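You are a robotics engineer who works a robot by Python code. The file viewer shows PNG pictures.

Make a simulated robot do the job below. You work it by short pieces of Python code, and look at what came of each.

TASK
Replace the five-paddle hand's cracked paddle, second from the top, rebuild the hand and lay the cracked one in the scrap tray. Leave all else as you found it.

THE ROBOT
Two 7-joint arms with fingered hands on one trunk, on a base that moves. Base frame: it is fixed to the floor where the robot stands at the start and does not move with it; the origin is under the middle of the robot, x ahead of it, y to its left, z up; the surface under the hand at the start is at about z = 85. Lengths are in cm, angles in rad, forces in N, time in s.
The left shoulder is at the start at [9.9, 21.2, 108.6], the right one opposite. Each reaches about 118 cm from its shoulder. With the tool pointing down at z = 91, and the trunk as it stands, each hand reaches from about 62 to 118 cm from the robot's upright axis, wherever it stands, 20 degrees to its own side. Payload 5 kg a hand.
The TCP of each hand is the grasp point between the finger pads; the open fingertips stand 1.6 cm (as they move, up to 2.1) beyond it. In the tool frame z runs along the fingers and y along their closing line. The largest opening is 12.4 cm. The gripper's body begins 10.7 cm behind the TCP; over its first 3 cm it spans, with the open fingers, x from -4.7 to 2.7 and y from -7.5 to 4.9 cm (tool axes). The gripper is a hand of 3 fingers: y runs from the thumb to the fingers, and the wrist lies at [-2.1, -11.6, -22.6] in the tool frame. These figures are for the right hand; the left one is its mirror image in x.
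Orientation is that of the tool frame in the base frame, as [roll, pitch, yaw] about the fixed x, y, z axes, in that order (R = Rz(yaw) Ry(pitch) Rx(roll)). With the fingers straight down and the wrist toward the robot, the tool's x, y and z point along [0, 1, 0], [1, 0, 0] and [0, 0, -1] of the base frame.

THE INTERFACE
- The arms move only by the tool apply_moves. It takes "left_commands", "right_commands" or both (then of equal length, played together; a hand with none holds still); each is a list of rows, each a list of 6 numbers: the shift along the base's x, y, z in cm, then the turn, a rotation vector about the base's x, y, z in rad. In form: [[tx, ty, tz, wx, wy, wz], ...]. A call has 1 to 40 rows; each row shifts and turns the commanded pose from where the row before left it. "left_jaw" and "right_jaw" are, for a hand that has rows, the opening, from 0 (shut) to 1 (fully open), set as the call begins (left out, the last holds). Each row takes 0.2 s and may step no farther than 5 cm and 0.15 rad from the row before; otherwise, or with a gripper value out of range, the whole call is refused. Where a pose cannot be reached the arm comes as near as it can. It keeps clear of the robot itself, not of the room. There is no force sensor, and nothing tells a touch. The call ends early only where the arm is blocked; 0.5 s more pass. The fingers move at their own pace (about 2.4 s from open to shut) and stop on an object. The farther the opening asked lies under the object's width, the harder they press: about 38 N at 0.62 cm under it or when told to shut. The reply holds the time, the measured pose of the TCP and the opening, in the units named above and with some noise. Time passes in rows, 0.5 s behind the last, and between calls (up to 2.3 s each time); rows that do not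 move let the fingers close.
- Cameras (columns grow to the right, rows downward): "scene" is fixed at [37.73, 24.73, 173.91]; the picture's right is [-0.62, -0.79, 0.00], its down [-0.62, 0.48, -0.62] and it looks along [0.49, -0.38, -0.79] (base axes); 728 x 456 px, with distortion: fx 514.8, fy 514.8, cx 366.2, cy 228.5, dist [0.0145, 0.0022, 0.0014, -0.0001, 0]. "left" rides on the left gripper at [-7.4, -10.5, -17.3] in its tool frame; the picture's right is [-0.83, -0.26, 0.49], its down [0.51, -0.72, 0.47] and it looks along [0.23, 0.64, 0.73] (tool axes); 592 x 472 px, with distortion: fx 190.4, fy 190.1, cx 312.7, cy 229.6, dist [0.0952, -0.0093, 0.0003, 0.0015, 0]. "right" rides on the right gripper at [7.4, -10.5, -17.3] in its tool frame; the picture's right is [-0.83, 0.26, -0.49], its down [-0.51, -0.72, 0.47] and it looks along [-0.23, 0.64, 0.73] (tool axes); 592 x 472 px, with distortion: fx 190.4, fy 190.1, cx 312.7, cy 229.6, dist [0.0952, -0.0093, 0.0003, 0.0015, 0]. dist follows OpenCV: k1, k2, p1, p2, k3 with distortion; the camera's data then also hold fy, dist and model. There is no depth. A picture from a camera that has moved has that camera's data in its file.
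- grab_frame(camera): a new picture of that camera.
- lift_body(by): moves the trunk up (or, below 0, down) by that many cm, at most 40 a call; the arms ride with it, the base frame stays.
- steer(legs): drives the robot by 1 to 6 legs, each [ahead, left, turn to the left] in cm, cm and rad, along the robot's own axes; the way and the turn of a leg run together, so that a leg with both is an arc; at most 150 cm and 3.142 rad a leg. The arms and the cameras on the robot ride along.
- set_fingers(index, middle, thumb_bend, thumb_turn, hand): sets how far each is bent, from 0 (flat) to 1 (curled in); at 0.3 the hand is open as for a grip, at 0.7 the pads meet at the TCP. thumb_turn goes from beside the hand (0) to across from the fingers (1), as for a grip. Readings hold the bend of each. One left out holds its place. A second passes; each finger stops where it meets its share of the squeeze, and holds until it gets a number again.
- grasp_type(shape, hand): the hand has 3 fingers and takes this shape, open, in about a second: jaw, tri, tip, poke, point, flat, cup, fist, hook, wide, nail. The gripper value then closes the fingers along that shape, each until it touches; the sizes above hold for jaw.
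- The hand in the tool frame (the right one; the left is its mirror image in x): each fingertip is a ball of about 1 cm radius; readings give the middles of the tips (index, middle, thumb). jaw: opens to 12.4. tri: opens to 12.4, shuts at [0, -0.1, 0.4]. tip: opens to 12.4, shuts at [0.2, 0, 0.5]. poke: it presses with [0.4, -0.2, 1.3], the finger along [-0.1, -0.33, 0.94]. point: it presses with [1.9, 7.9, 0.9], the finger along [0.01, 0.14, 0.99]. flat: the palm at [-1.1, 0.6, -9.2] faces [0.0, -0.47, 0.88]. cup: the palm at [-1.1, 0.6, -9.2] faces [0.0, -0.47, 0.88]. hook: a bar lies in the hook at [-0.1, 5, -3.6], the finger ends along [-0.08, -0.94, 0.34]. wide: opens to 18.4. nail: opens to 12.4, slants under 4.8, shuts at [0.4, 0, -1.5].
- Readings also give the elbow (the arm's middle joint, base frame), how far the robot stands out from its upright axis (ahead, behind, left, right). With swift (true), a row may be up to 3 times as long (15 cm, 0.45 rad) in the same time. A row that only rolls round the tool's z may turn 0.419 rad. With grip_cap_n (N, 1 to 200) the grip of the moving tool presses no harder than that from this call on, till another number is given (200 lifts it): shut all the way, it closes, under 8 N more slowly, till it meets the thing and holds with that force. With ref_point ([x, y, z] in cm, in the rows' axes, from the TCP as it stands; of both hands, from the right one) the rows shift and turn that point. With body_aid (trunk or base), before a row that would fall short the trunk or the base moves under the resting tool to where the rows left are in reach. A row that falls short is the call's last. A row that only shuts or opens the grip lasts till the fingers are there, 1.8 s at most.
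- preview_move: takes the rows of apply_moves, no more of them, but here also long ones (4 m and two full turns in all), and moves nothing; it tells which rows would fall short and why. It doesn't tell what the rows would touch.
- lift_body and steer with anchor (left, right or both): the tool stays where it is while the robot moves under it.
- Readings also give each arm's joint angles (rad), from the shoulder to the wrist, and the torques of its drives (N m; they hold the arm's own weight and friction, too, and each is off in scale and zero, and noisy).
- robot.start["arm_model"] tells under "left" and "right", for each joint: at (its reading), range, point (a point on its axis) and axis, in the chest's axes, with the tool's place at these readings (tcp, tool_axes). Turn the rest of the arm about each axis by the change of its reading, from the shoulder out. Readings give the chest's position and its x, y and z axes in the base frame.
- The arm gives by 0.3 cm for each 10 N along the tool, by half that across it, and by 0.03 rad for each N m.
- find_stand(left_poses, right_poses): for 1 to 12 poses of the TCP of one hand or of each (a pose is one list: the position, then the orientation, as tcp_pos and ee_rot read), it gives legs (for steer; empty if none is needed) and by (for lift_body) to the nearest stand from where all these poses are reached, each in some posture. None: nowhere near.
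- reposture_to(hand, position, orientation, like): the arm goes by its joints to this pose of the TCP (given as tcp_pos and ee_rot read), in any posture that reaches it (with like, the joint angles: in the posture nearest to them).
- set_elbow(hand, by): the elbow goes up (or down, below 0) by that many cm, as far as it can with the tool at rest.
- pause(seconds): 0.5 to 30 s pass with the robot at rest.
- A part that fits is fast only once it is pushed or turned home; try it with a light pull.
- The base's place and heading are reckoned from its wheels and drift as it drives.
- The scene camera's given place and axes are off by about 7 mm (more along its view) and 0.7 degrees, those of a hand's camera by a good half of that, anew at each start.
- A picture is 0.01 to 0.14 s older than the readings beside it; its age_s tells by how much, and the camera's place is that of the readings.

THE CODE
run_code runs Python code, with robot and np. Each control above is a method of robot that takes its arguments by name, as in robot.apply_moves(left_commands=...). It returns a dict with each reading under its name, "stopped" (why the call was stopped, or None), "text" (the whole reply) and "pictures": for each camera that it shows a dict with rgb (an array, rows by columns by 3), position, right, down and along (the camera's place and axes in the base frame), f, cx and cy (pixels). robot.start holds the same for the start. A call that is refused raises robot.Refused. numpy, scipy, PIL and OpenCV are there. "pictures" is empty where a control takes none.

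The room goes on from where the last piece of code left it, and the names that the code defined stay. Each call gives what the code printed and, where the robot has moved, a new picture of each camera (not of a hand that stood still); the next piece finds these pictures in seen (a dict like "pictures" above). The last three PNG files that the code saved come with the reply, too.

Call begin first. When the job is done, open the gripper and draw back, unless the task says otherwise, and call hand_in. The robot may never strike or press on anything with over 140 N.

Request:
begin()

```text
The code runs in /workdir/runs/start0.
time: 0.0
left_tcp_pos: [72.05, 24.51, 111.75]
left_ee_rot: [3.141, 0.001, 1.572]
left_opening: 12.38
left_shape: jaw
left_bend: [0.3, 0.3, 0.3, 0.97]
left_fingertips: [[-0.94, 7.1, 0.43], [1.57, 7.08, 0.59], [0.06, -7.23, 0.27]]
left_joint angles: [1.923, 0.754, -0.565, 1.97, 1.047, -2.011, 0.764]
left_joint torques: [36.89, 2.25, 13.4, 2.52, -0.64, 1.04, 0.32]
left_elbow: [45.72, 52.59, 101.74]
right_tcp_pos: [64.46, -35.37, 114.01]
right_ee_rot: [-3.141, 0.0, 1.572]
right_opening: 12.34
right_shape: jaw
right_bend: [0.3, 0.3, 0.3, 0.97]
right_fingertips: [[0.85, 7.07, 0.39], [-1.63, 7.07, 0.47], [-0.02, -7.19, 0.1]]
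right_joint angles: [1.923, 1.066, -0.506, 2.053, -1.848, 1.922, -2.429]
right_joint torques: [27.77, 7.66, 12.53, -0.32, -1.11, -1.07, -0.25]
right_elbow: [34.53, -62.39, 104.96]
trunk travel left (down, up): [-27.5, 28.8]
robot x, y, heading: [-0.02, 0.13, 0.002]
stands out: [81.6, 29.7, 62.2, 71.8]
chest position: [8.27, -0.0, 109.84]
chest axes: [[0.8074, 0.0, -0.59], [0.0, 1.0, 0.0], [0.59, 0.0, 0.8074]]
at 0 s; pictures: scene, right, left
```

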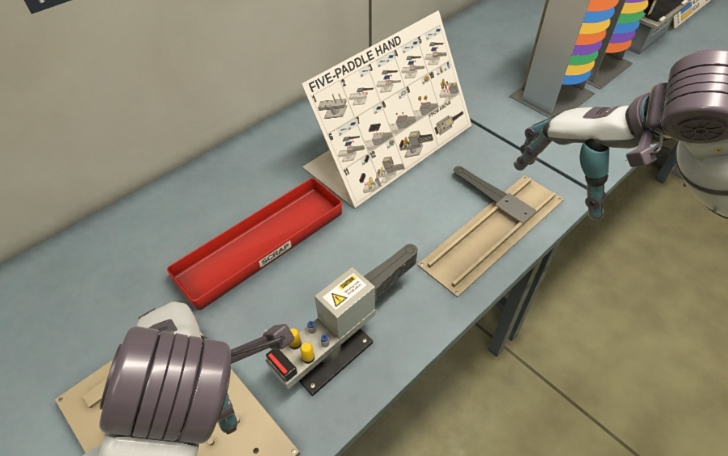

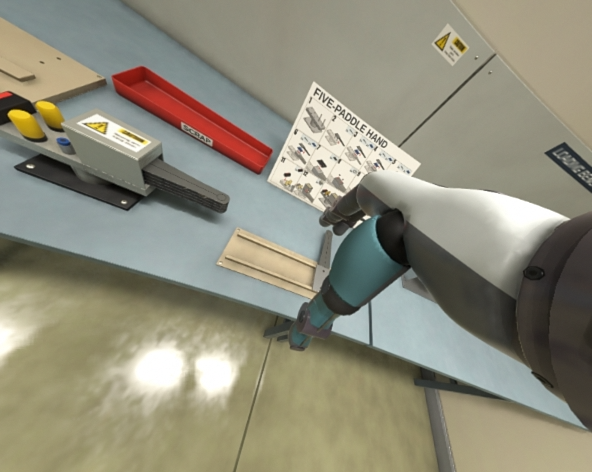

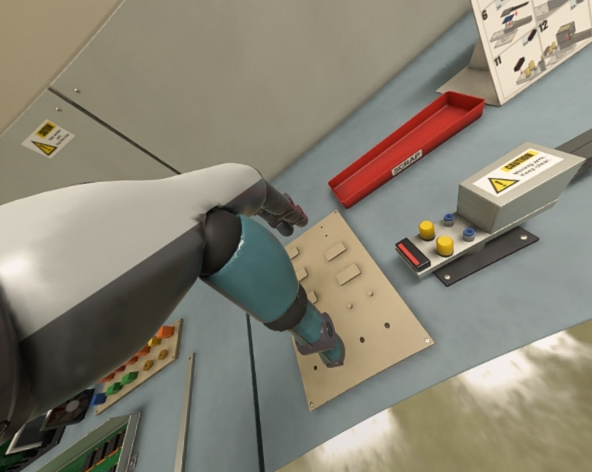

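```python
from PIL import Image
import cv2, os
print(robot.start.keys())
P=robot.start['pictures']
for k,v in P.items():
    print(k,{a:(b if a!='rgb' else b.shape) for a,b in v.items()})
def crop(pic,box,s,name):
    im=Image.fromarray(pic['rgb'] if isinstance(pic,dict) else pic).crop(box)
    im=im.resize((int(im.width*s),int(im.height*s)),Image.LANCZOS); im.save(name)
crop(P['scene'],(290,0,490,215),5,'a.png')
crop(P['scene'],(240,220,440,410),5,'b.png')
crop(P['scene'],(400,140,580,310),5,'c.png')
print(robot.start['arm_model'])
```

```text
dict_keys(['stopped', 'text', 'time', 'left_tcp_pos', 'left_ee_rot', 'left_opening', 'left_shape', 'left_bend', 'left_fingertips', 'left_joint angles', 'left_joint torques', 'left_elbow', 'right_tcp_pos', 'right_ee_rot', 'right_opening', 'right_shape', 'right_bend', 'right_fingertips', 'right_joint angles', 'right_joint torques', 'right_elbow', 'trunk travel left (down, up)', 'robot x, y, heading', 'stands out', 'chest position', 'chest axes', 'pictures', 'arm_model'])
scene {'position': array([ 37.73,  24.73, 173.91]), 'right': array([-0.6152, -0.7883,  0.    ]), 'down': array([-0.6189,  0.483 , -0.6194]), 'along': array([ 0.4883, -0.3811, -0.785 ]), 'f': 514.8, 'cx': 366.2, 'cy': 228.5, 'fy': 514.8, 'dist': array([ 0.0145,  0.0022,  0.0014, -0.0001,  0.    ]), 'model': 'radial', 'age_s': 0.067, 'rgb': (456, 728, 3)}
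right {'position': array([ 53.97, -27.93, 131.57]), 'right': array([ 0.2619, -0.8298,  0.4928]), 'down': array([-0.7221, -0.5073, -0.4704]), 'along': array([ 0.6404, -0.2326, -0.732 ]), 'f': 190.4, 'cx': 312.7, 'cy': 229.6, 'fy': 190.1, 'dist': array([ 0.0952, -0.0093,  0.0003,  0.0015,  0.    ]), 'model': 'radial', 'age_s': 0.041, 'rgb': (472, 592, 3)}
left {'position': array([ 61.48,  17.09, 129.05]), 'right': array([-0.2616, -0.8305, -0.4919]), 'down': array([-0.7207,  0.5071, -0.4727]), 'along': array([ 0.642 ,  0.2308, -0.7312]), 'f': 190.4, 'cx': 312.7, 'cy': 229.6, 'fy': 190.1, 'dist': array([ 0.0952, -0.0093,  0.0003,  0.0015,  0.    ]), 'model': 'radial', 'age_s': 0.04, 'rgb': (472, 592, 3)}
{'left': {'at': [1.92283, 0.75363, -0.56531, 1.97048, 1.0472, -2.0101, 0.76411], 'range': [[-1.15192, 2.96706], [-0.40143, 2.56563], [-2.56563, 2.56563], [0.03491, 2.51327], [-2.86234, 2.86234], [-2.00713, 2.00713], [-3.00197, 3.00197]], 'point': [[2.0, 12.79, 0.0], [2.0, 21.17, 0.0], [11.82, 30.99, 3.61], [34.94, 52.5, 15.33], [34.2, 45.37, 28.02], [27.66, 26.57, 50.51], [32.93, 26.57, 48.91]], 'axis': [[0.0, -1.0, 0.0], [-0.3448, 0.0, 0.9387], [-0.6845, -0.6842, -0.2514], [0.7271, -0.6158, -0.3036], [0.2177, 0.6261, -0.7487], [-0.2003, -0.7221, -0.6621], [-0.9571, 0.0, 0.2897]], 'slides': [False, False, False, False, False, False, False], 'tcp': [50.32, 24.44, 39.13], 'tool_axes': [[-0.0001, 1.0, -0.0001], [0.8073, 0.0001, 0.5901], [0.5901, 0.0, -0.8073]]}, 'right': {'at': [1.92248, 1.06622, -0.50702, 2.05251, -1.84778, 1.92213, -2.42967], 'range': [[-1.15192, 2.96706], [-0.40143, 2.56563], [-2.56563, 2.56563], [0.03491, 2.51327], [-2.86234, 2.86234], [-2.00713, 2.00713], [-3.00197, 3.00197]], 'point': [[2.0, -12.8, 0.0], [2.0, -21.17, 0.0], [8.51, -33.74, 2.39], [24.06, -62.21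, 11.44], [23.92, -55.93, 24.6], [20.21, -37.51, 48.02], [25.48, -37.51, 46.43]], 'axis': [[0.0, -1.0, 0.0], [0.3445, 0.0, -0.9388], [0.4538, -0.8754, 0.1666], [-0.8857, -0.4226, 0.1922], [-0.1236, 0.6136, 0.7799], [-0.1882, 0.7572, -0.6255], [0.9573, -0.0008, -0.289]], 'slides': [False, False, False, False, False, False, False], 'tcp': [42.88, -35.39, 36.66], 'tool_axes': [[0.0008, 1.0, -0.0001], [0.8069, -0.0006, 0.5907], [0.5907, -0.0005, -0.8069]]}}
at 0 s; pictures: a.png, b.png, c.png
```

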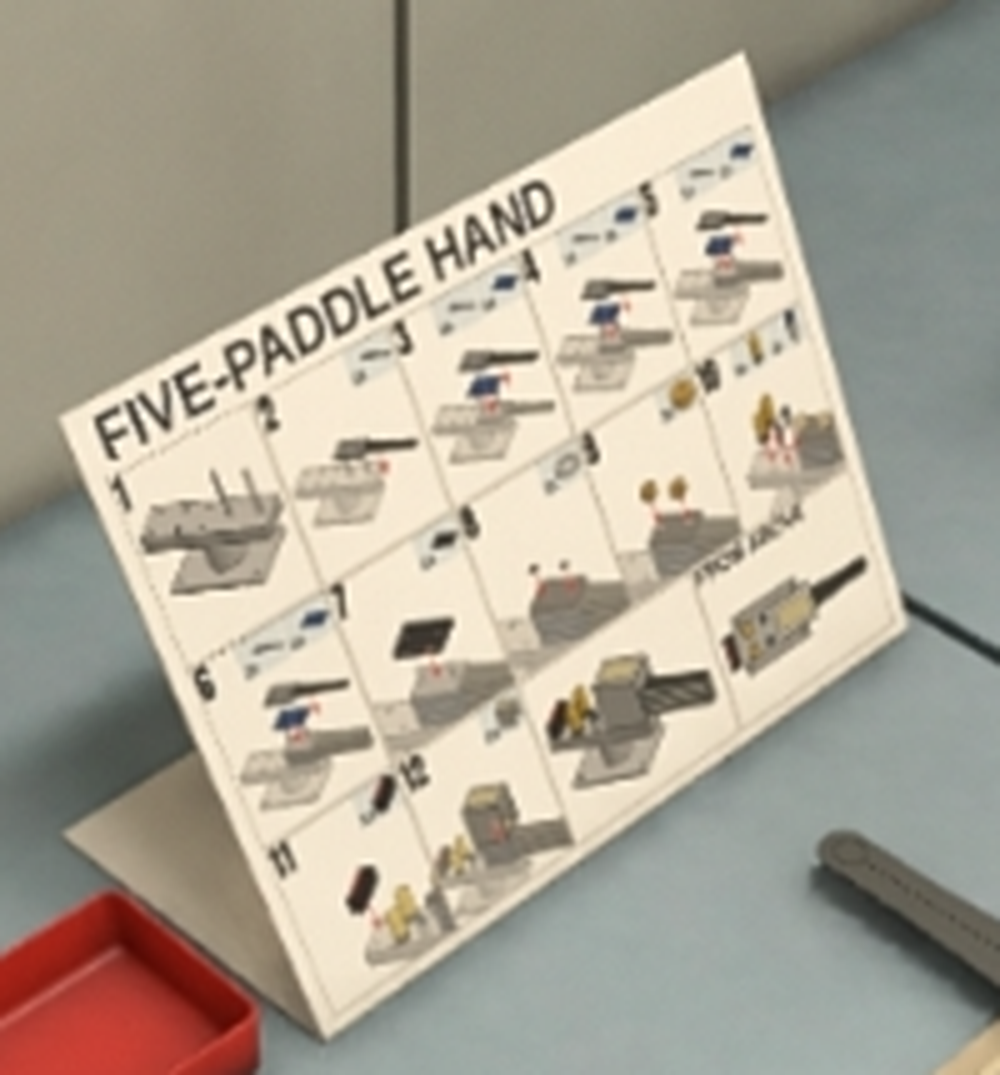

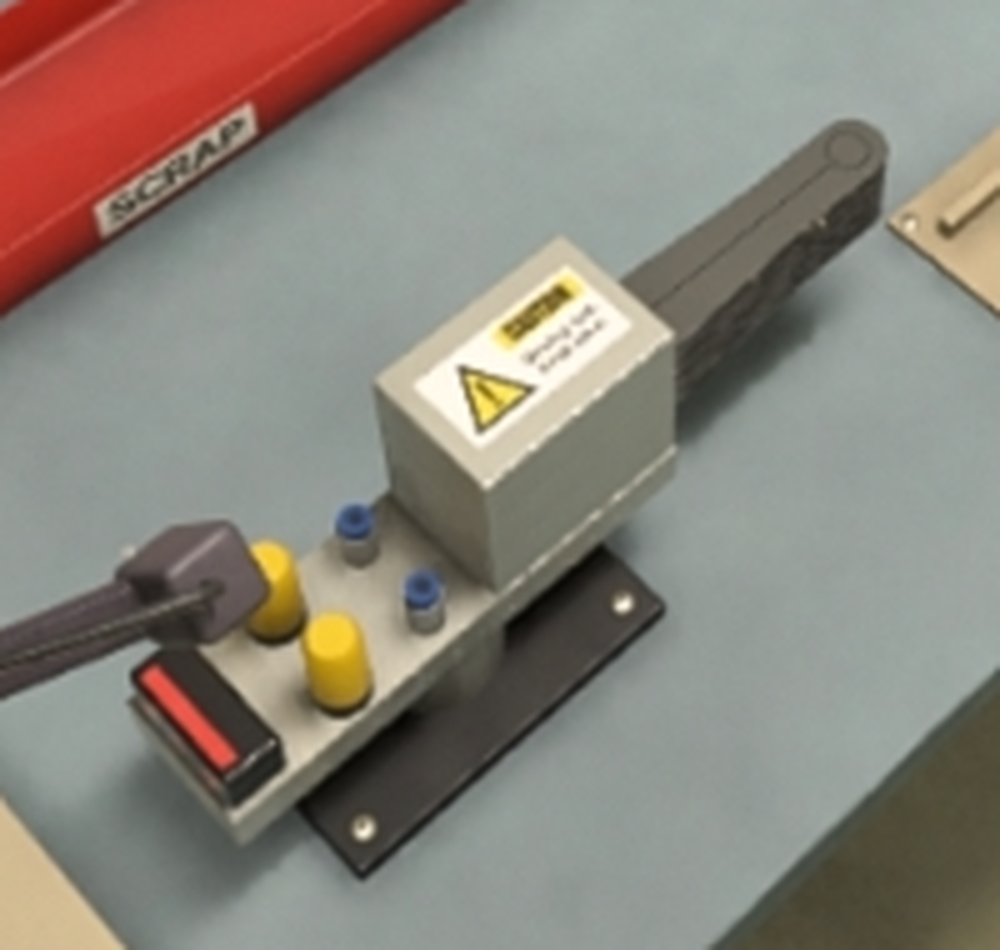

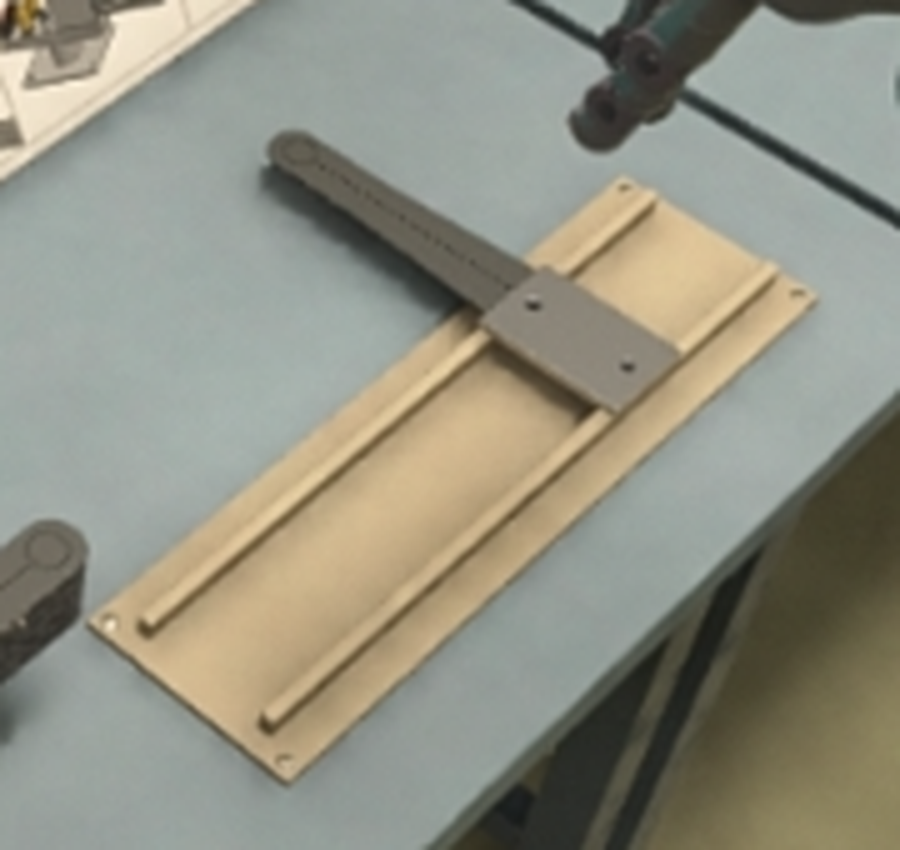

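```python
import time
from scipy.spatial.transform import Rotation as Rot
np.set_printoptions(precision=3,suppress=True,linewidth=160)
def Kof(p): return np.array([[p['f'],0,p['cx']],[0,p['fy'],p['cy']],[0,0,1.]])
def Rc(p):
    M=np.array([p['right'],p['down'],p['along']],float).T
    u,s,vt=np.linalg.svd(M); return u@vt
def ray(p,uv):
    n=cv2.undistortPointsIter(np.array([[uv]],float),Kof(p),np.array(p['dist'],float),None,None,(cv2.TERM_CRITERIA_COUNT|cv2.TERM_CRITERIA_EPS,100,1e-9))[0,0]
    d=Rc(p)@np.array([n[0],n[1],1.]); return np.array(p['position'],float),d/np.linalg.norm(d)
def onz(p,uv,z):
    o,d=ray(p,uv); return o+d*(z-o[2])/d[2]
def proj(p,X):
    X=np.atleast_2d(np.array(X,float)); c=(X-p['position'])@Rc(p)
    return cv2.projectPoints(c,np.zeros(3),np.zeros(3),Kof(p),np.array(p['dist'],float))[0].reshape(-1,2)
def tri(obs):
    A=np.zeros((3,3));b=np.zeros(3);rs=[]
    for p,uv in obs:
        o,d=ray(p,uv);M=np.eye(3)-np.outer(d,d);A+=M;b+=M@o;rs.append((o,M))
    X=np.linalg.solve(A,b); return X,[round(float(np.linalg.norm(M@(X-o))),2) for o,M in rs]
S=P['scene']
for n,uv,z in [('card bl',(355,207),85),('card br',(471,125),85),('rack1',(418,264),85),('rack2',(457,296),85),('rack3',(563,199),85),('rack4',(524,176),85),('base1',(312,395),85),('base2',(373,341),85),('tray',(199,309),85),('tray2',(342,211),85),('board',(298,454),85),('board2',(55,398),85),('edge',(400,400),85),('edge',(590,210),85)]:
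    print(n,onz(S,uv,z))
print('cover corner',tri([(S,(337,317)),(P['right'],(139,158)),(P['left'],(500,204))]))
print('paddle tip',tri([(S,(409.5,250)),(P['right'],(221,198))]))
print('screw',tri([(S,(312.6,385.5)),(P['right'],(29,166)),(P['left'],(447,277))]))
print('screw',tri([(S,(364.5,340.5)),(P['right'],(124,203)),(P['left'],(524,237))]))
```

```text
card bl [ 99.513 -20.256  85.   ]
card br [103.359 -61.229  85.   ]
rack1 [ 78.953 -21.147  85.   ]
rack2 [ 68.411 -22.158  85.   ]
rack3 [ 72.024 -59.448  85.   ]
rack4 [ 82.449 -58.005  85.   ]
base1 [69.634 11.855 85.   ]
base2 [71.08  -2.915 85.   ]
tray [97.356 19.644 85.   ]
tray2 [100.372 -17.219  85.   ]
board [62.987 19.116 85.   ]
board2 [96.778 47.155 85.   ]
edge [59.489  0.292 85.   ]
edge [ 66.161 -61.578  85.   ]
cover corner (array([78.434, -1.188, 91.516]), [2.93, 2.48, 1.47])
paddle tip (array([ 79.234, -17.732,  94.349]), [1.11, 1.11])
screw (array([72.367,  9.966, 84.54 ]), [1.34, 0.85, 0.75])
screw (array([73.509, -2.952, 84.866]), [1.6, 0.83, 0.96])
at 0 s; pictures: none, as the robot has not moved
```

```python
import pickle
ST={'r':robot.start}
LOG=[]
def upd(r):
    ST['r']=r
    return r
def pose(h,r=None):
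    r=r or ST['r']
    return np.array(r[h+'_tcp_pos'],float),Rot.from_euler('xyz',r[h+'_ee_rot']).as_matrix()
R0=np.array([[0,1,0],[1,0,0],[0,0,-1.]])
def Rz(d): return Rot.from_euler('z',d,degrees=True).as_matrix()
def Ry(d): return Rot.from_euler('y',d,degrees=True).as_matrix()
def Rx(d): return Rot.from_euler('x',d,degrees=True).as_matrix()
def eul(R): return Rot.from_matrix(R).as_euler('xyz').tolist()
def rows_between(p0,Ra,p1,Rb,step=3.0,astep=0.1,nmin=1):
    d=np.array(p1,float)-p0; w=Rot.from_matrix(Rb@Ra.T).as_rotvec()
    n=int(max(nmin,np.ceil(np.linalg.norm(d)/step),np.ceil(np.linalg.norm(w)/astep)))
    return [list(map(float,np.r_[d/n,w/n]))]*n
def show(h,r=None):
    r=r or ST['r']; p,R=pose(h,r)
    print(h,'t',r['time'],'p',p,'rv',np.degrees(Rot.from_matrix(R@R0.T).as_rotvec()).round(1),'open',r[h+'_opening'],'q',r[h+'_joint angles'],'stop',r['stopped'])
def prev(h,p1,R1):
    p0,Ra=pose(h)
    rows=rows_between(p0,Ra,p1,R1,4.5,0.14)
    r=robot.preview_move(**{h+'_commands':rows[:40]})
    print(r['text'])
# card
A=onz(S,(355,207),85);B=onz(S,(471,125),85)
e=(B-A)/np.linalg.norm(B-A)
for uv,C in [((303,83),A),((438.5,10.5),B)]:
    o,d=ray(S,uv); t=((C-o)@e)/(d@e); T=o+t*d; print(T,np.linalg.norm(T-C))
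print(robot.start['text'])
```

```text
[114.256 -18.872 110.714] 29.67273235576215
[118.379 -59.819 110.367] 29.514254962029007
time: 0.0
left_tcp_pos: [72.05, 24.51, 111.75]
left_ee_rot: [3.141, 0.001, 1.572]
left_opening: 12.38
left_shape: jaw
left_bend: [0.3, 0.3, 0.3, 0.97]
left_fingertips: [[-0.94, 7.1, 0.43], [1.57, 7.08, 0.59], [0.06, -7.23, 0.27]]
left_joint angles: [1.923, 0.754, -0.565, 1.97, 1.047, -2.011, 0.764]
left_joint torques: [36.89, 2.25, 13.4, 2.52, -0.64, 1.04, 0.32]
left_elbow: [45.72, 52.59, 101.74]
right_tcp_pos: [64.46, -35.37, 114.01]
right_ee_rot: [-3.141, 0.0, 1.572]
right_opening: 12.34
right_shape: jaw
right_bend: [0.3, 0.3, 0.3, 0.97]
right_fingertips: [[0.85, 7.07, 0.39], [-1.63, 7.07, 0.47], [-0.02, -7.19, 0.1]]
right_joint angles: [1.923, 1.066, -0.506, 2.053, -1.848, 1.922, -2.429]
right_joint torques: [27.77, 7.66, 12.53, -0.32, -1.11, -1.07, -0.25]
right_elbow: [34.53, -62.39, 104.96]
trunk travel left (down, up): [-27.5, 28.8]
robot x, y, heading: [-0.02, 0.13, 0.002]
stands out: [81.6, 29.7, 62.2, 71.8]
chest position: [8.27, -0.0, 109.84]
chest axes: [[0.8074, 0.0, -0.59], [0.0, 1.0, 0.0], [0.59, 0.0, 0.8074]]
at 0 s; pictures: none, as the robot has not moved
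```

```python
def run_rows(h,rows,jaw=None,**kw):
    r=None
    for i in range(0,len(rows),40):
        a={h+'_commands':rows[i:i+40]}
        if jaw is not None and i==0: a[h+'_jaw']=float(jaw)
        r=upd(robot.apply_moves(**a,**kw))
        if r['stopped']: print('STOPPED',r['stopped']); break
    return r
def goto(h,p1,R1=None,step=3.0,astep=0.1,jaw=None,pr=True,**kw):
    p0,Ra=pose(h)
    if R1 is None: R1=Ra
    r=run_rows(h,rows_between(p0,Ra,p1,R1,step,astep),jaw,**kw)
    if pr: show(h)
    return r
prev('right',[92,-48,100],Rz(-30)@R0)
prev('left',[72,48,112],R0)
```

```text
every row is in reach
right fingertips at the last pose, as now bent (base frame): [[98.6, -50.8, 99.7], [97.4, -53.0, 99.6], [85.8, -44.4, 99.9]]
every row is in reach
left fingertips at the last pose, as now bent (base frame): [[79.0, 47.0, 111.5], [79.0, 49.5, 111.4], [64.7, 47.9, 111.8]]
at 0 s; pictures: scene
```

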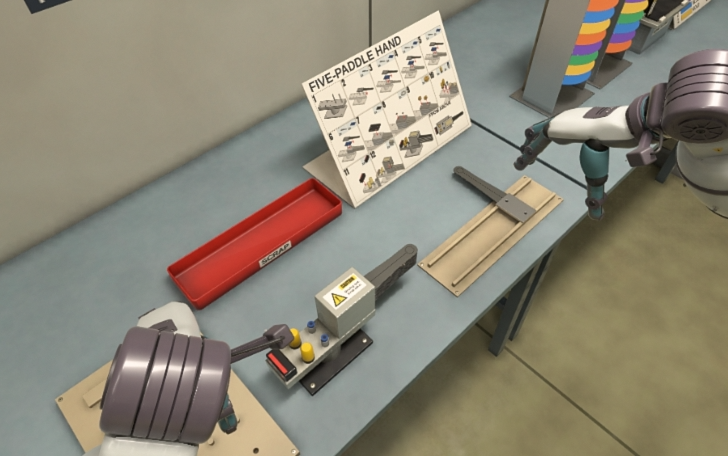

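```python
goto('left',[68,55,114],R0)
r=goto('right',[92,-48,100],Rz(-30)@R0)
print(r['pictures'].keys())
def grab(c):
    r=robot.grab_frame(camera=c)
    return r
g=grab('right'); print(g.keys(), g['text'])
```

```text
left t 2.9 p [ 67.92  54.84 113.9 ] rv [-0.1 -0.   0.1] open 12.38 q [1.923, 1.321, -0.609, 1.742, 1.386, -1.656, 0.309] stop None
right t 5.7 p [ 92.12 -48.01 100.24] rv [ -0.1   0.5 -29.7] open 12.37 q [1.983, 0.862, -0.88, 1.358, -2.335, 1.606, -2.372] stop None
dict_keys([])
dict_keys(['stopped', 'text', 'taken', 'pictures']) taken
at 6 s; pictures: scene, right, left
```

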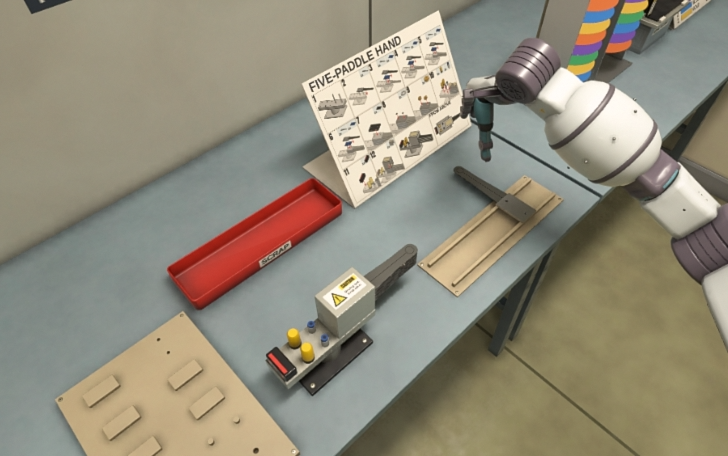

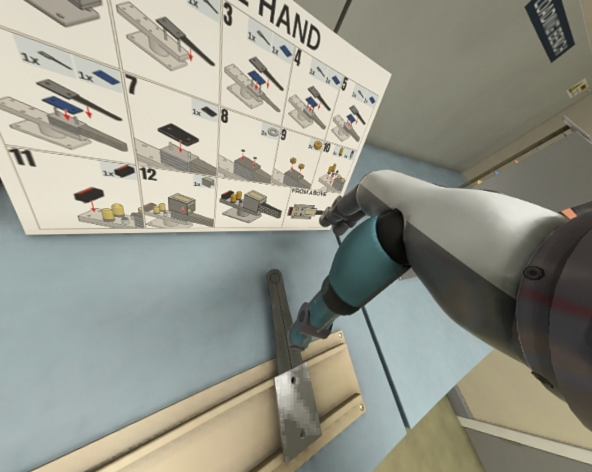

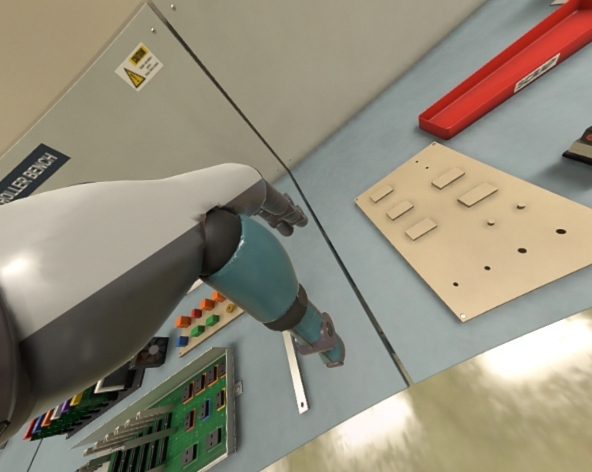

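```python
def pic(c):
    g=robot.grab_frame(camera=c); return g['pictures'][c]
def rectify(p,O,ex,ey,w,hh,ppc,interp=cv2.INTER_CUBIC):
    W,H=int(w*ppc),int(hh*ppc)
    u,v=np.meshgrid((np.arange(W))/ppc,(np.arange(H))/ppc)
    X=np.array(O)+u[...,None]*np.array(ex)+v[...,None]*np.array(ey)
    c=(X-p['position'])@Rc(p)
    x=c[...,0]/c[...,2];y=c[...,1]/c[...,2]
    k1,k2,p1,p2,k3=p['dist'];r2=x*x+y*y;f=1+k1*r2+k2*r2**2+k3*r2**3
    xd=x*f+2*p1*x*y+p2*(r2+2*x*x);yd=y*f+p1*(r2+2*y*y)+2*p2*x*y
    mx=(xd*p['f']+p['cx']).astype(np.float32);my=(yd*p['fy']+p['cy']).astype(np.float32)
    bad=(c[...,2]<=0)|(r2>5); mx[bad]=-10;my[bad]=-10
    return cv2.remap(p['rgb'],mx,my,interp)
TL=np.array([114.256,-18.872,110.714]);cex=e;cey=(A-TL)/np.linalg.norm(A-TL)
pr_=pic('right')
Image.fromarray(rectify(pr_,TL-2*cex-2*cey,cex,cey,46,34,30)).save('a.png')
goto('right',[93,-62,103],Rz(-25)@R0)
pr2=pic('right')
Image.fromarray(rectify(pr2,TL-2*cex-2*cey,cex,cey,46,34,30)).save('b.png')
```

```text
right t 7.1 p [ 92.78 -61.88 102.78] rv [  0.4  -0.3 -25.4] open 12.37 q [2.056, 0.913, -0.855, 1.084, -2.246, 1.456, -2.705] stop None
at 7 s; pictures: scene, right, a.png, b.png
```

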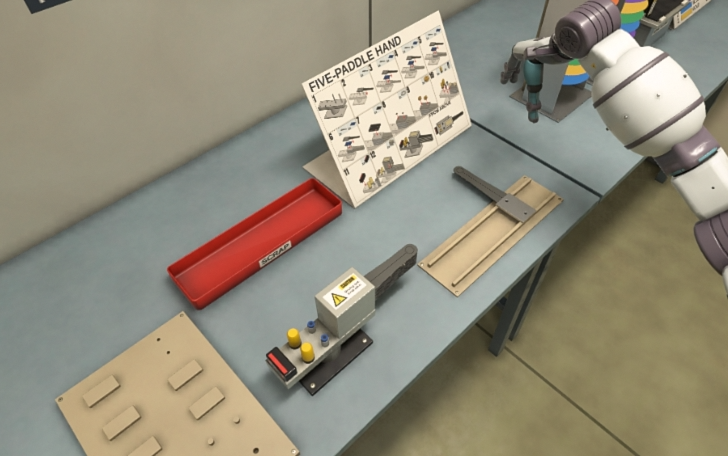

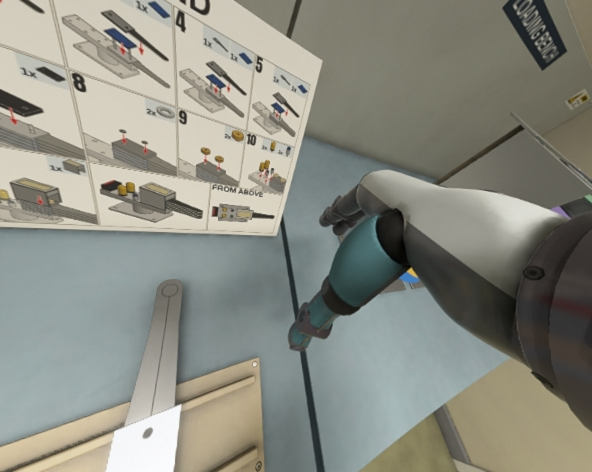

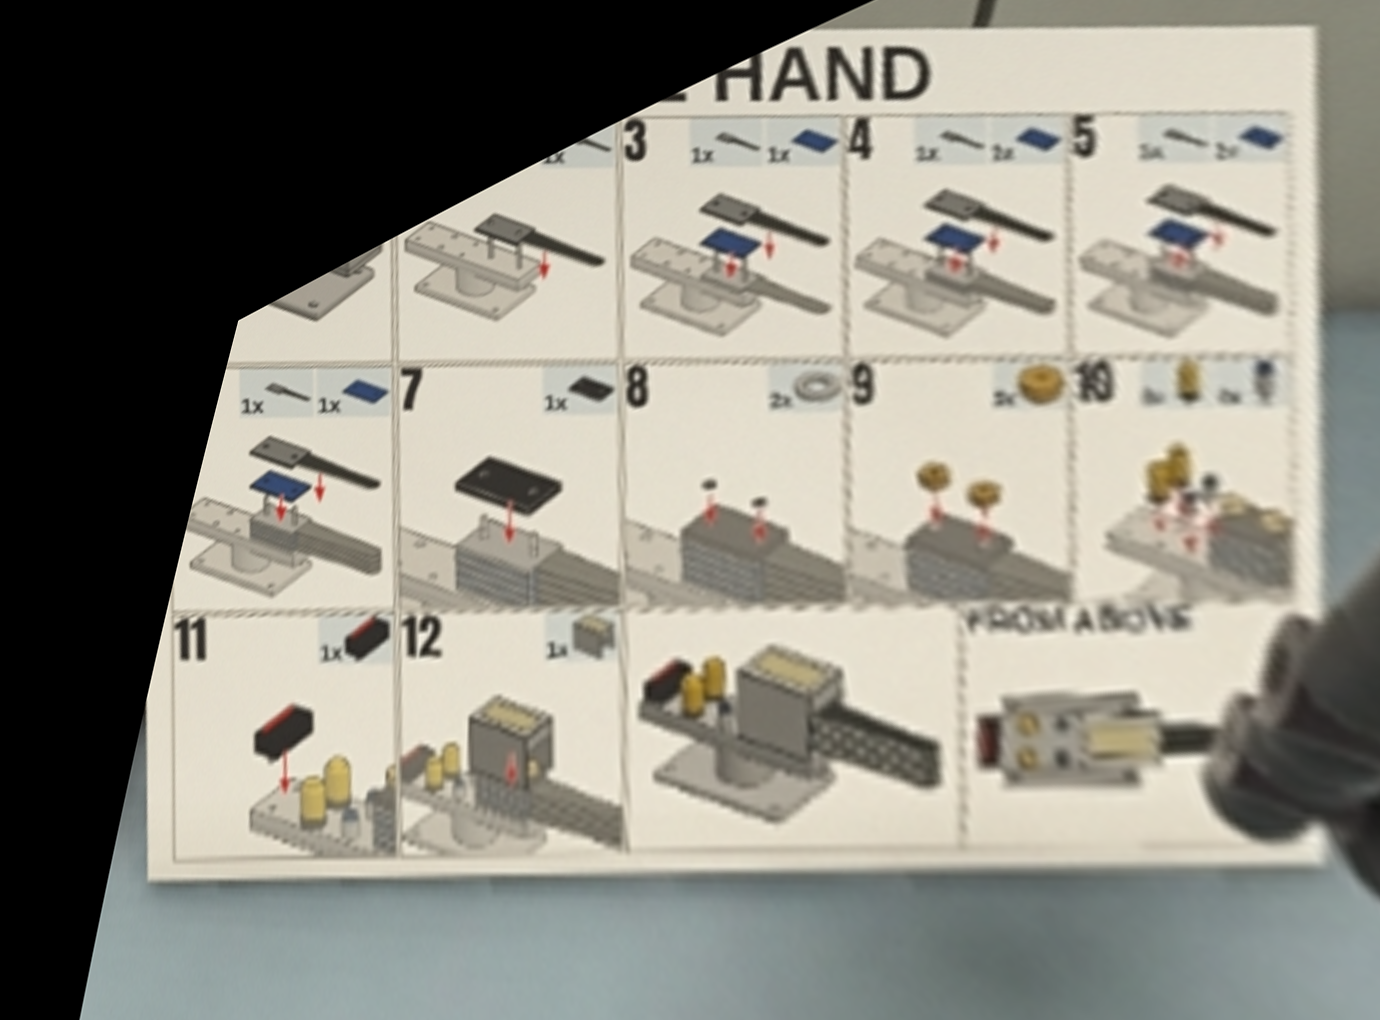

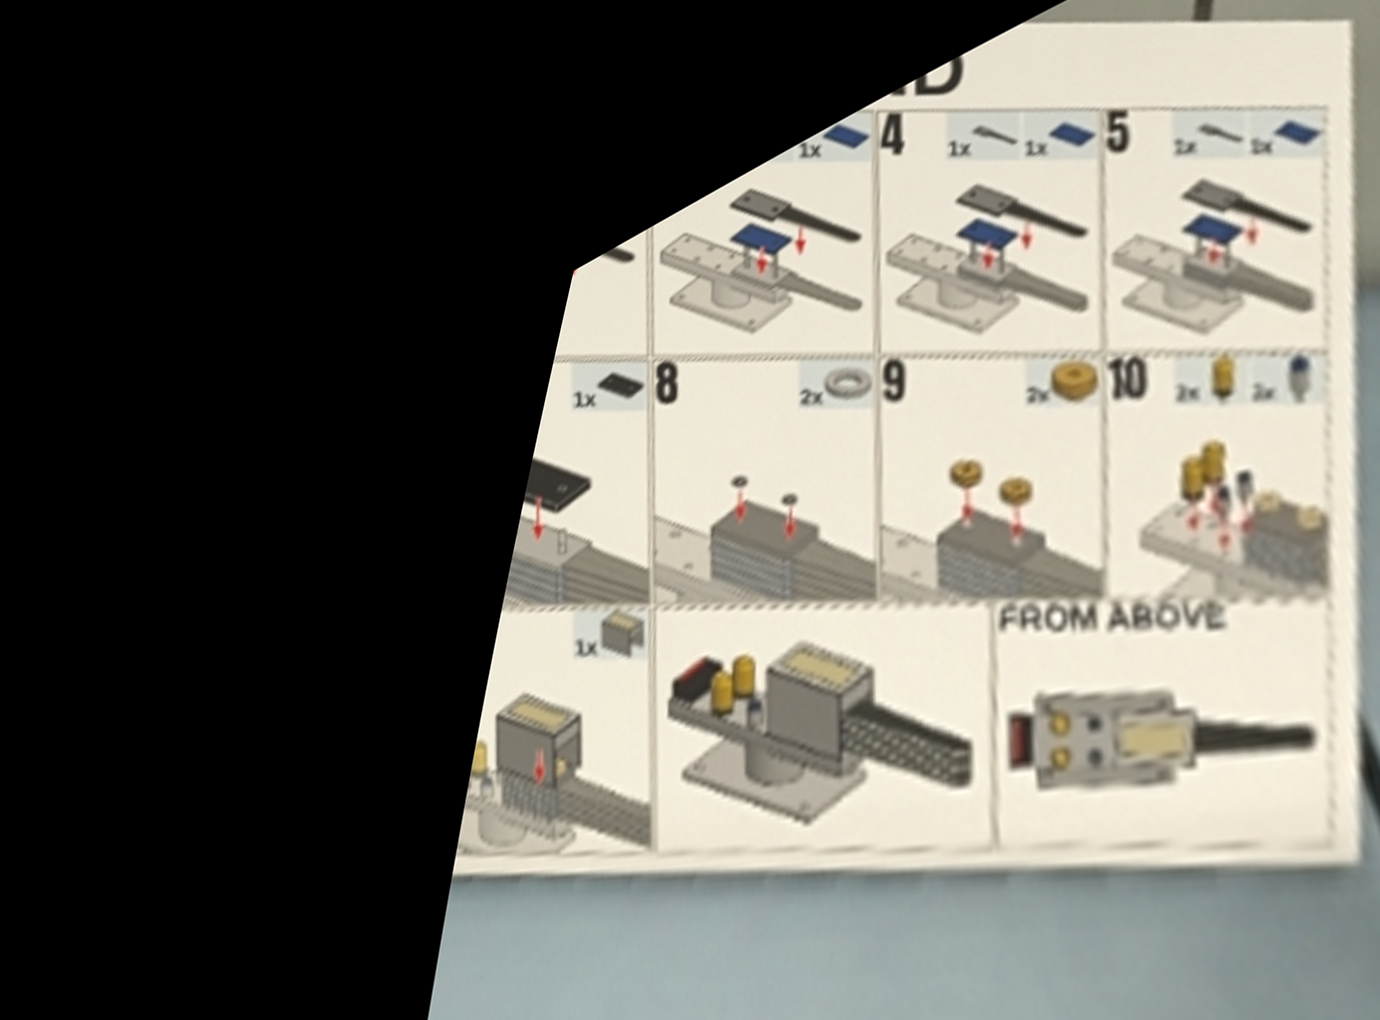

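```python
goto('right',[80,-50,108],R0)
ps=[];es=[]
for i in range(6):
    r=upd(robot.pause(seconds=0.5)); p,R=pose('right'); q=pic('right')
    print(p,np.degrees(Rot.from_matrix(R@R0.T).as_rotvec()),q['position'],q['along'],r['right_joint angles'],r['robot x, y, heading'],r['chest position'])
print(r['text'])
```

```text
right t 8.9 p [ 80.07 -50.18 107.99] rv [-0.7 -0.4 -0.3] open 12.37 q [1.955, 1.105, -0.737, 1.59, -1.943, 1.573, -2.82] stop None
[ 80.09 -50.19 107.98] [-0.459 -0.147 -0.274] [ 69.65 -42.7  125.2 ] [ 0.643 -0.242 -0.727] [1.957, 1.103, -0.737, 1.585, -1.941, 1.574, -2.82] [-0.02, 0.13, 0.002] [8.37, 0.03, 109.88]
[ 80.1  -50.2  107.97] [-0.459 -0.147 -0.274] [ 69.67 -42.71 125.19] [ 0.643 -0.242 -0.727] [1.957, 1.103, -0.737, 1.585, -1.941, 1.574, -2.82] [-0.02, 0.13, 0.002] [8.38, 0.02, 109.87]
[ 80.11 -50.19 107.97] [-0.459 -0.147 -0.274] [ 69.67 -42.7  125.18] [ 0.643 -0.242 -0.727] [1.957, 1.103, -0.737, 1.585, -1.941, 1.574, -2.82] [-0.02, 0.13, 0.002] [8.39, 0.02, 109.87]
[ 80.11 -50.2  107.96] [-0.459 -0.147 -0.274] [ 69.67 -42.71 125.18] [ 0.643 -0.242 -0.727] [1.957, 1.103, -0.737, 1.585, -1.941, 1.574, -2.82] [-0.02, 0.13, 0.002] [8.39, 0.02, 109.87]
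[ 80.11 -50.2  107.97] [-0.459 -0.147 -0.274] [ 69.67 -42.71 125.18] [ 0.643 -0.242 -0.727] [1.957, 1.103, -0.737, 1.585, -1.941, 1.574, -2.82] [-0.02, 0.13, 0.002] [8.39, 0.02, 109.87]
[ 80.11 -50.2  107.97] [-0.459 -0.147 -0.274] [ 69.67 -42.71 125.18] [ 0.643 -0.242 -0.727] [1.957, 1.103, -0.737, 1.585, -1.941, 1.574, -2.82] [-0.02, 0.13, 0.002] [8.39, 0.02, 109.87]
time: 11.9
left_tcp_pos: [67.94, 54.73, 113.83]
left_ee_rot: [3.141, 0.001, 1.572]
left_opening: 12.38
left_shape: jaw
left_bend: [0.3, 0.3, 0.3, 0.97]
left_fingertips: [[-0.94, 7.1, 0.43], [1.57, 7.08, 0.59], [0.06, -7.23, 0.27]]
left_joint angles: [1.958, 1.328, -0.648, 1.74, 1.395, -1.649, 0.312]
left_joint torques: [25.08, 4.71, 15.1, 2.27, -0.1, 1.12, 0.34]
left_elbow: [23.96, 67.25, 107.96]
right_tcp_pos: [80.11, -50.2, 107.97]
right_ee_rot: [3.139, 0.008, 1.566]
right_opening: 12.37
right_shape: jaw
right_bend: [0.3, 0.3, 0.3, 0.97]
right_fingertips: [[0.85, 7.07, 0.39], [-1.59, 7.24, 0.51], [-0.02, -7.19, 0.1]]
right_joint angles: [1.957, 1.103, -0.737, 1.585, -1.941, 1.574, -2.82]
right_joint torques: [32.58, 7.83, 15.68, 4.15, -0.62, -1.25, -0.19]
right_elbow: [33.6, -62.83, 105.35]
trunk travel left (down, up): [-27.5, 28.8]
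robot x, y, heading: [-0.02, 0.13, 0.002]
stands out: [89.7, 29.7, 75.2, 71.5]
chest position: [8.39, 0.02, 109.87]
chest axes: [[0.8074, 0.0, -0.59], [0.0, 1.0, 0.0], [0.59, 0.0, 0.8074]]
at 12 s; pictures: scene, right
```

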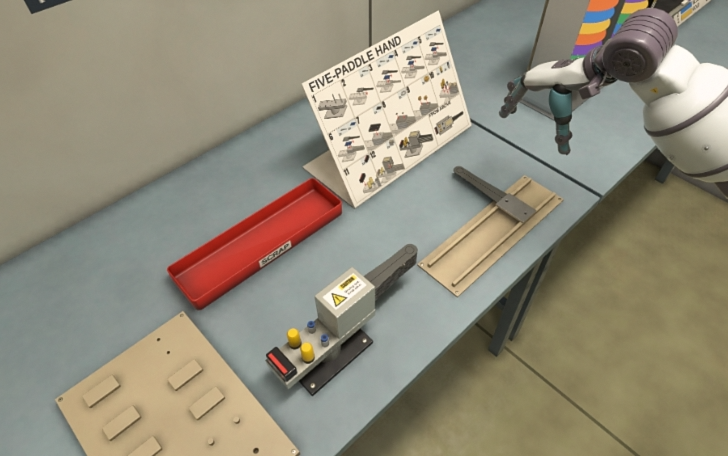

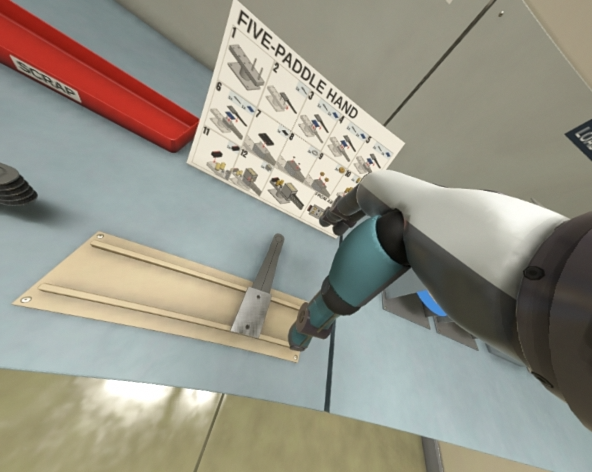

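```python
DB=[]
def snap(h,tag=''):
    r=upd(robot.pause(seconds=0.5)); q=pic(h); q=dict(q); q['cam']=h; q['tag']=tag
    q['tp'],q['tR']=pose(h); q['tips']=np.array(r[h+'_fingertips']); DB.append(q); return q
def sheet(ims,name,cols=3,s=1.0):
    ims=[i['rgb'] if isinstance(i,dict) else i for i in ims]
    H=max(i.shape[0] for i in ims);W=max(i.shape[1] for i in ims);rows=(len(ims)+cols-1)//cols
    o=np.zeros((rows*H,cols*W,3),np.uint8)
    for k,i in enumerate(ims): o[(k//cols)*H:(k//cols)*H+i.shape[0],(k%cols)*W:(k%cols)*W+i.shape[1]]=i
    if s!=1: o=cv2.resize(o,None,fx=s,fy=s,interpolation=cv2.INTER_CUBIC if s>1 else cv2.INTER_AREA)
    Image.fromarray(o).save(name)
snap('right')
for p,R in [([68,-48,98],R0),([70,-32,104],Rz(25)@R0),([66,-16,106],R0),([76,-14,109],Rz(-30)@R0),([72,-2,110],Rz(30)@R0),([70,10,110],Rz(45)@R0)]:
    goto('right',p,R); snap('right')
sheet(DB[1:],'a.png')
```

```text
right t 14.2 p [ 68.09 -47.8   98.06] rv [-0.1 -0.2  0.1] open 12.37 q [1.655, 1.442, -0.71, 1.993, -1.824, 1.323, -2.621] stop None
right t 16.3 p [ 69.94 -32.05 103.89] rv [-0.4  0.  25.2] open 12.37 q [1.843, 1.131, -0.707, 1.986, -1.717, 1.511, -2.829] stop None
right t 18.5 p [ 65.84 -15.87 105.99] rv [ 0.1 -0.3  0.1] open 12.37 q [2.124, 0.869, -0.981, 2.19, -1.941, 1.815, -2.004] stop None
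right t 20.7 p [ 76.06 -14.3  108.97] rv [  0.2   0.1 -29.8] open 12.37 q [2.524, 0.705, -1.482, 1.868, -1.904, 1.827, -1.571] stop None
right t 23.8 p [ 72.05  -1.91 110.24] rv [-0.2  0.3 29.9] open 12.37 q [2.445, 0.682, -1.34, 1.894, -1.689, 1.389, -2.409] stop None
right t 25.8 p [ 69.85  10.08 109.81] rv [-0.1 -0.  45. ] open 12.37 q [2.428, 0.485, -1.325, 1.815, -1.648, 1.321, -2.538] stop None
at 26 s; pictures: scene, right, a.png
```

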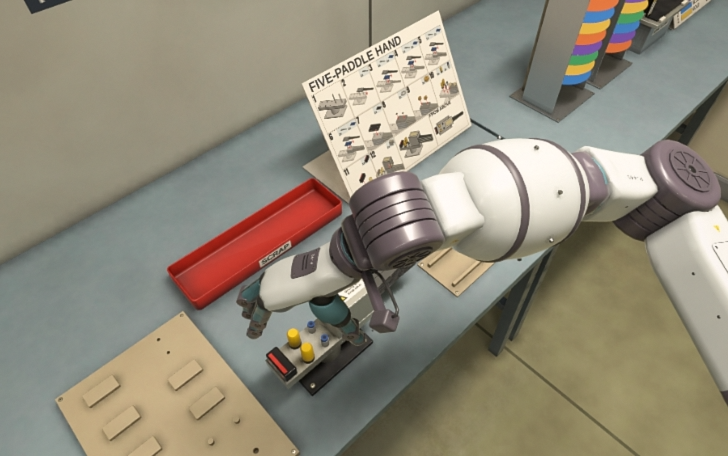

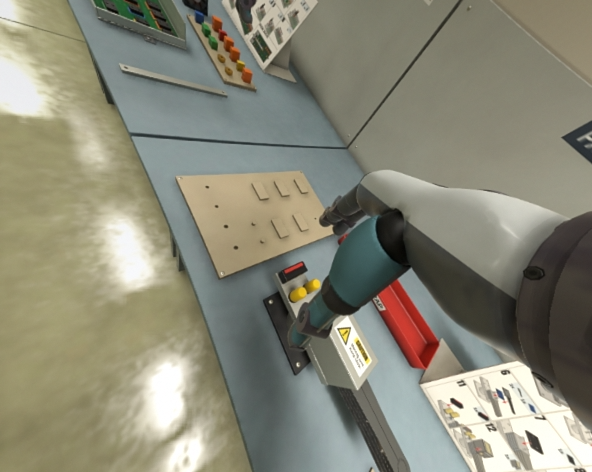

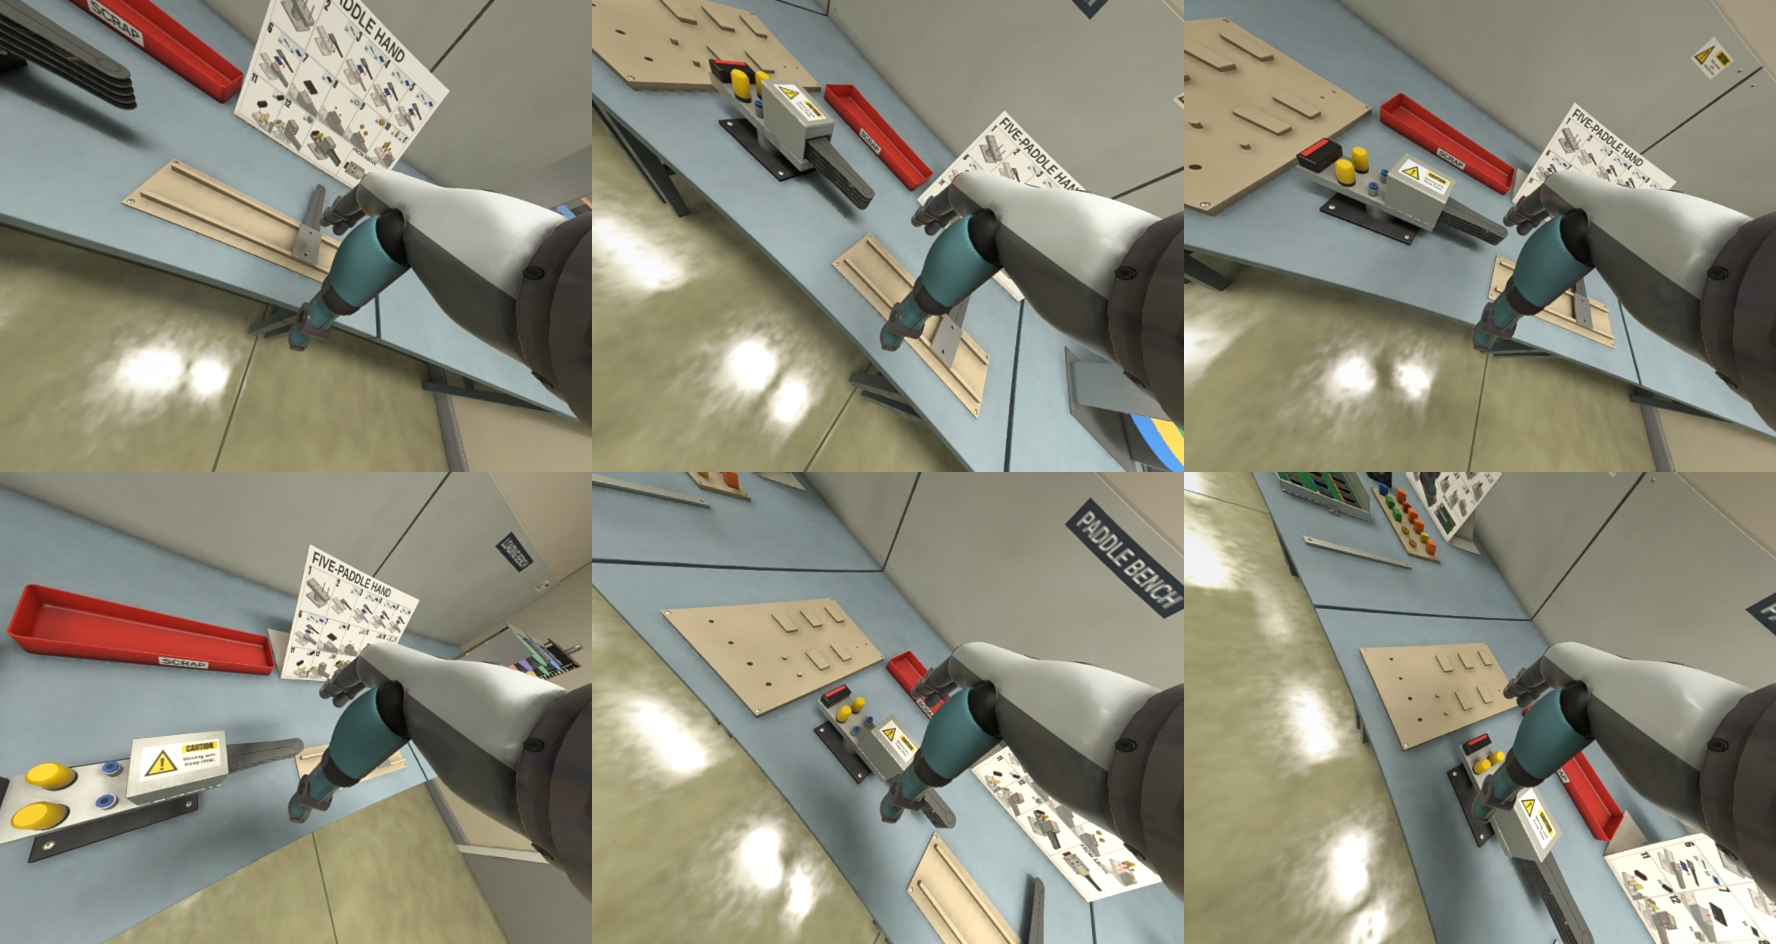

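```python
n0=len(DB)
for p,R in [([74,22,108],Rz(30)@R0),([80,14,110],Rz(10)@R0)]:
    goto('right',p,R); snap('right')
goto('right',[68,-10,112],Rz(10)@R0)
goto('right',[66,-48,112],R0)
for p,R in [([76,50,100],R0),([72,40,98],Rz(-25)@R0),([84,38,102],Rz(20)@R0),([68,22,106],R0),([76,14,110],Rz(25)@R0),([72,2,110],Rz(-30)@R0),([72,-12,110],Rz(-30)@R0)]:
    goto('left',p,R); snap('left')
goto('left',[70,20,112],R0)
goto('left',[66,54,112],R0)
sheet(DB[n0:],'a.png')
```

```text
right t 27.8 p [ 74.12  21.92 108.18] rv [-0.1 -0.1 30.2] open 12.38 q [2.461, 0.216, -1.422, 1.599, -1.81, 1.354, -2.236] stop None
right t 29.5 p [ 80.07  14.15 109.93] rv [0.4 0.4 9.5] open 12.38 q [2.501, 0.278, -1.461, 1.541, -1.857, 1.477, -2.028] stop None
right t 32.5 p [ 67.94 -10.2  112.  ] rv [-0.1 -0.  10.1] open 12.38 q [2.559, 0.827, -1.379, 2.044, -1.712, 1.539, -2.091] stop None
right t 35.6 p [ 66.1  -48.06 111.97] rv [0.2 0.  0.4] open 12.38 q [2.515, 1.408, -1.316, 1.899, -1.642, 1.511, -2.656] stop None
left t 37.4 p [75.93 50.07 99.9 ] rv [-0.1 -0.   0.1] open 12.37 q [1.78, 1.257, -0.744, 1.758, 1.257, -1.415, 0.398] stop None
left t 39.4 p [72.03 40.   98.15] rv [  0.3  -0.1 -25.3] open 12.37 q [1.754, 1.253, -0.745, 1.892, 1.471, -1.346, 0.126] stop None
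left t 41.9 p [ 84.1   38.02 101.98] rv [ 0.  -0.2 20.1] open 12.37 q [1.986, 0.942, -0.902, 1.702, 0.941, -1.686, 0.869] stop None
left t 44.4 p [ 67.69  22.   105.9 ] rv [0.1 0.3 0.1] open 12.37 q [1.997, 0.927, -0.822, 2.14, 1.175, -1.827, 0.976] stop None
left t 46.9 p [ 76.08  14.13 109.95] rv [-0.  -0.  24.6] open 12.37 q [2.375, 0.695, -1.279, 1.869, 1.147, -1.901, 1.438] stop None
left t 50.0 p [ 72.05   1.84 109.92] rv [ -0.1  -0.  -29.7] open 12.37 q [2.346, 0.658, -1.206, 1.895, 1.395, -1.477, 0.723] stop None
left t 52.1 p [ 72.01 -11.81 110.2 ] rv [  0.3   0.1 -30.1] open 12.37 q [2.396, 0.394, -1.262, 1.77, 1.326, -1.492, 0.853] stop None
left t 55.3 p [ 70.    19.89 112.  ] rv [-0.4 -0.1  0. ] open 12.37 q [2.407, 0.944, -1.215, 2.023, 1.337, -1.665, 1.026] stop None
left t 58.2 p [ 66.08  54.06 111.92] rv [-0.1 -0.   0.3] open 12.37 q [2.286, 1.447, -1.089, 1.82, 1.485, -1.515, 0.363] stop None
at 58 s; pictures: scene, right, left, a.png
```

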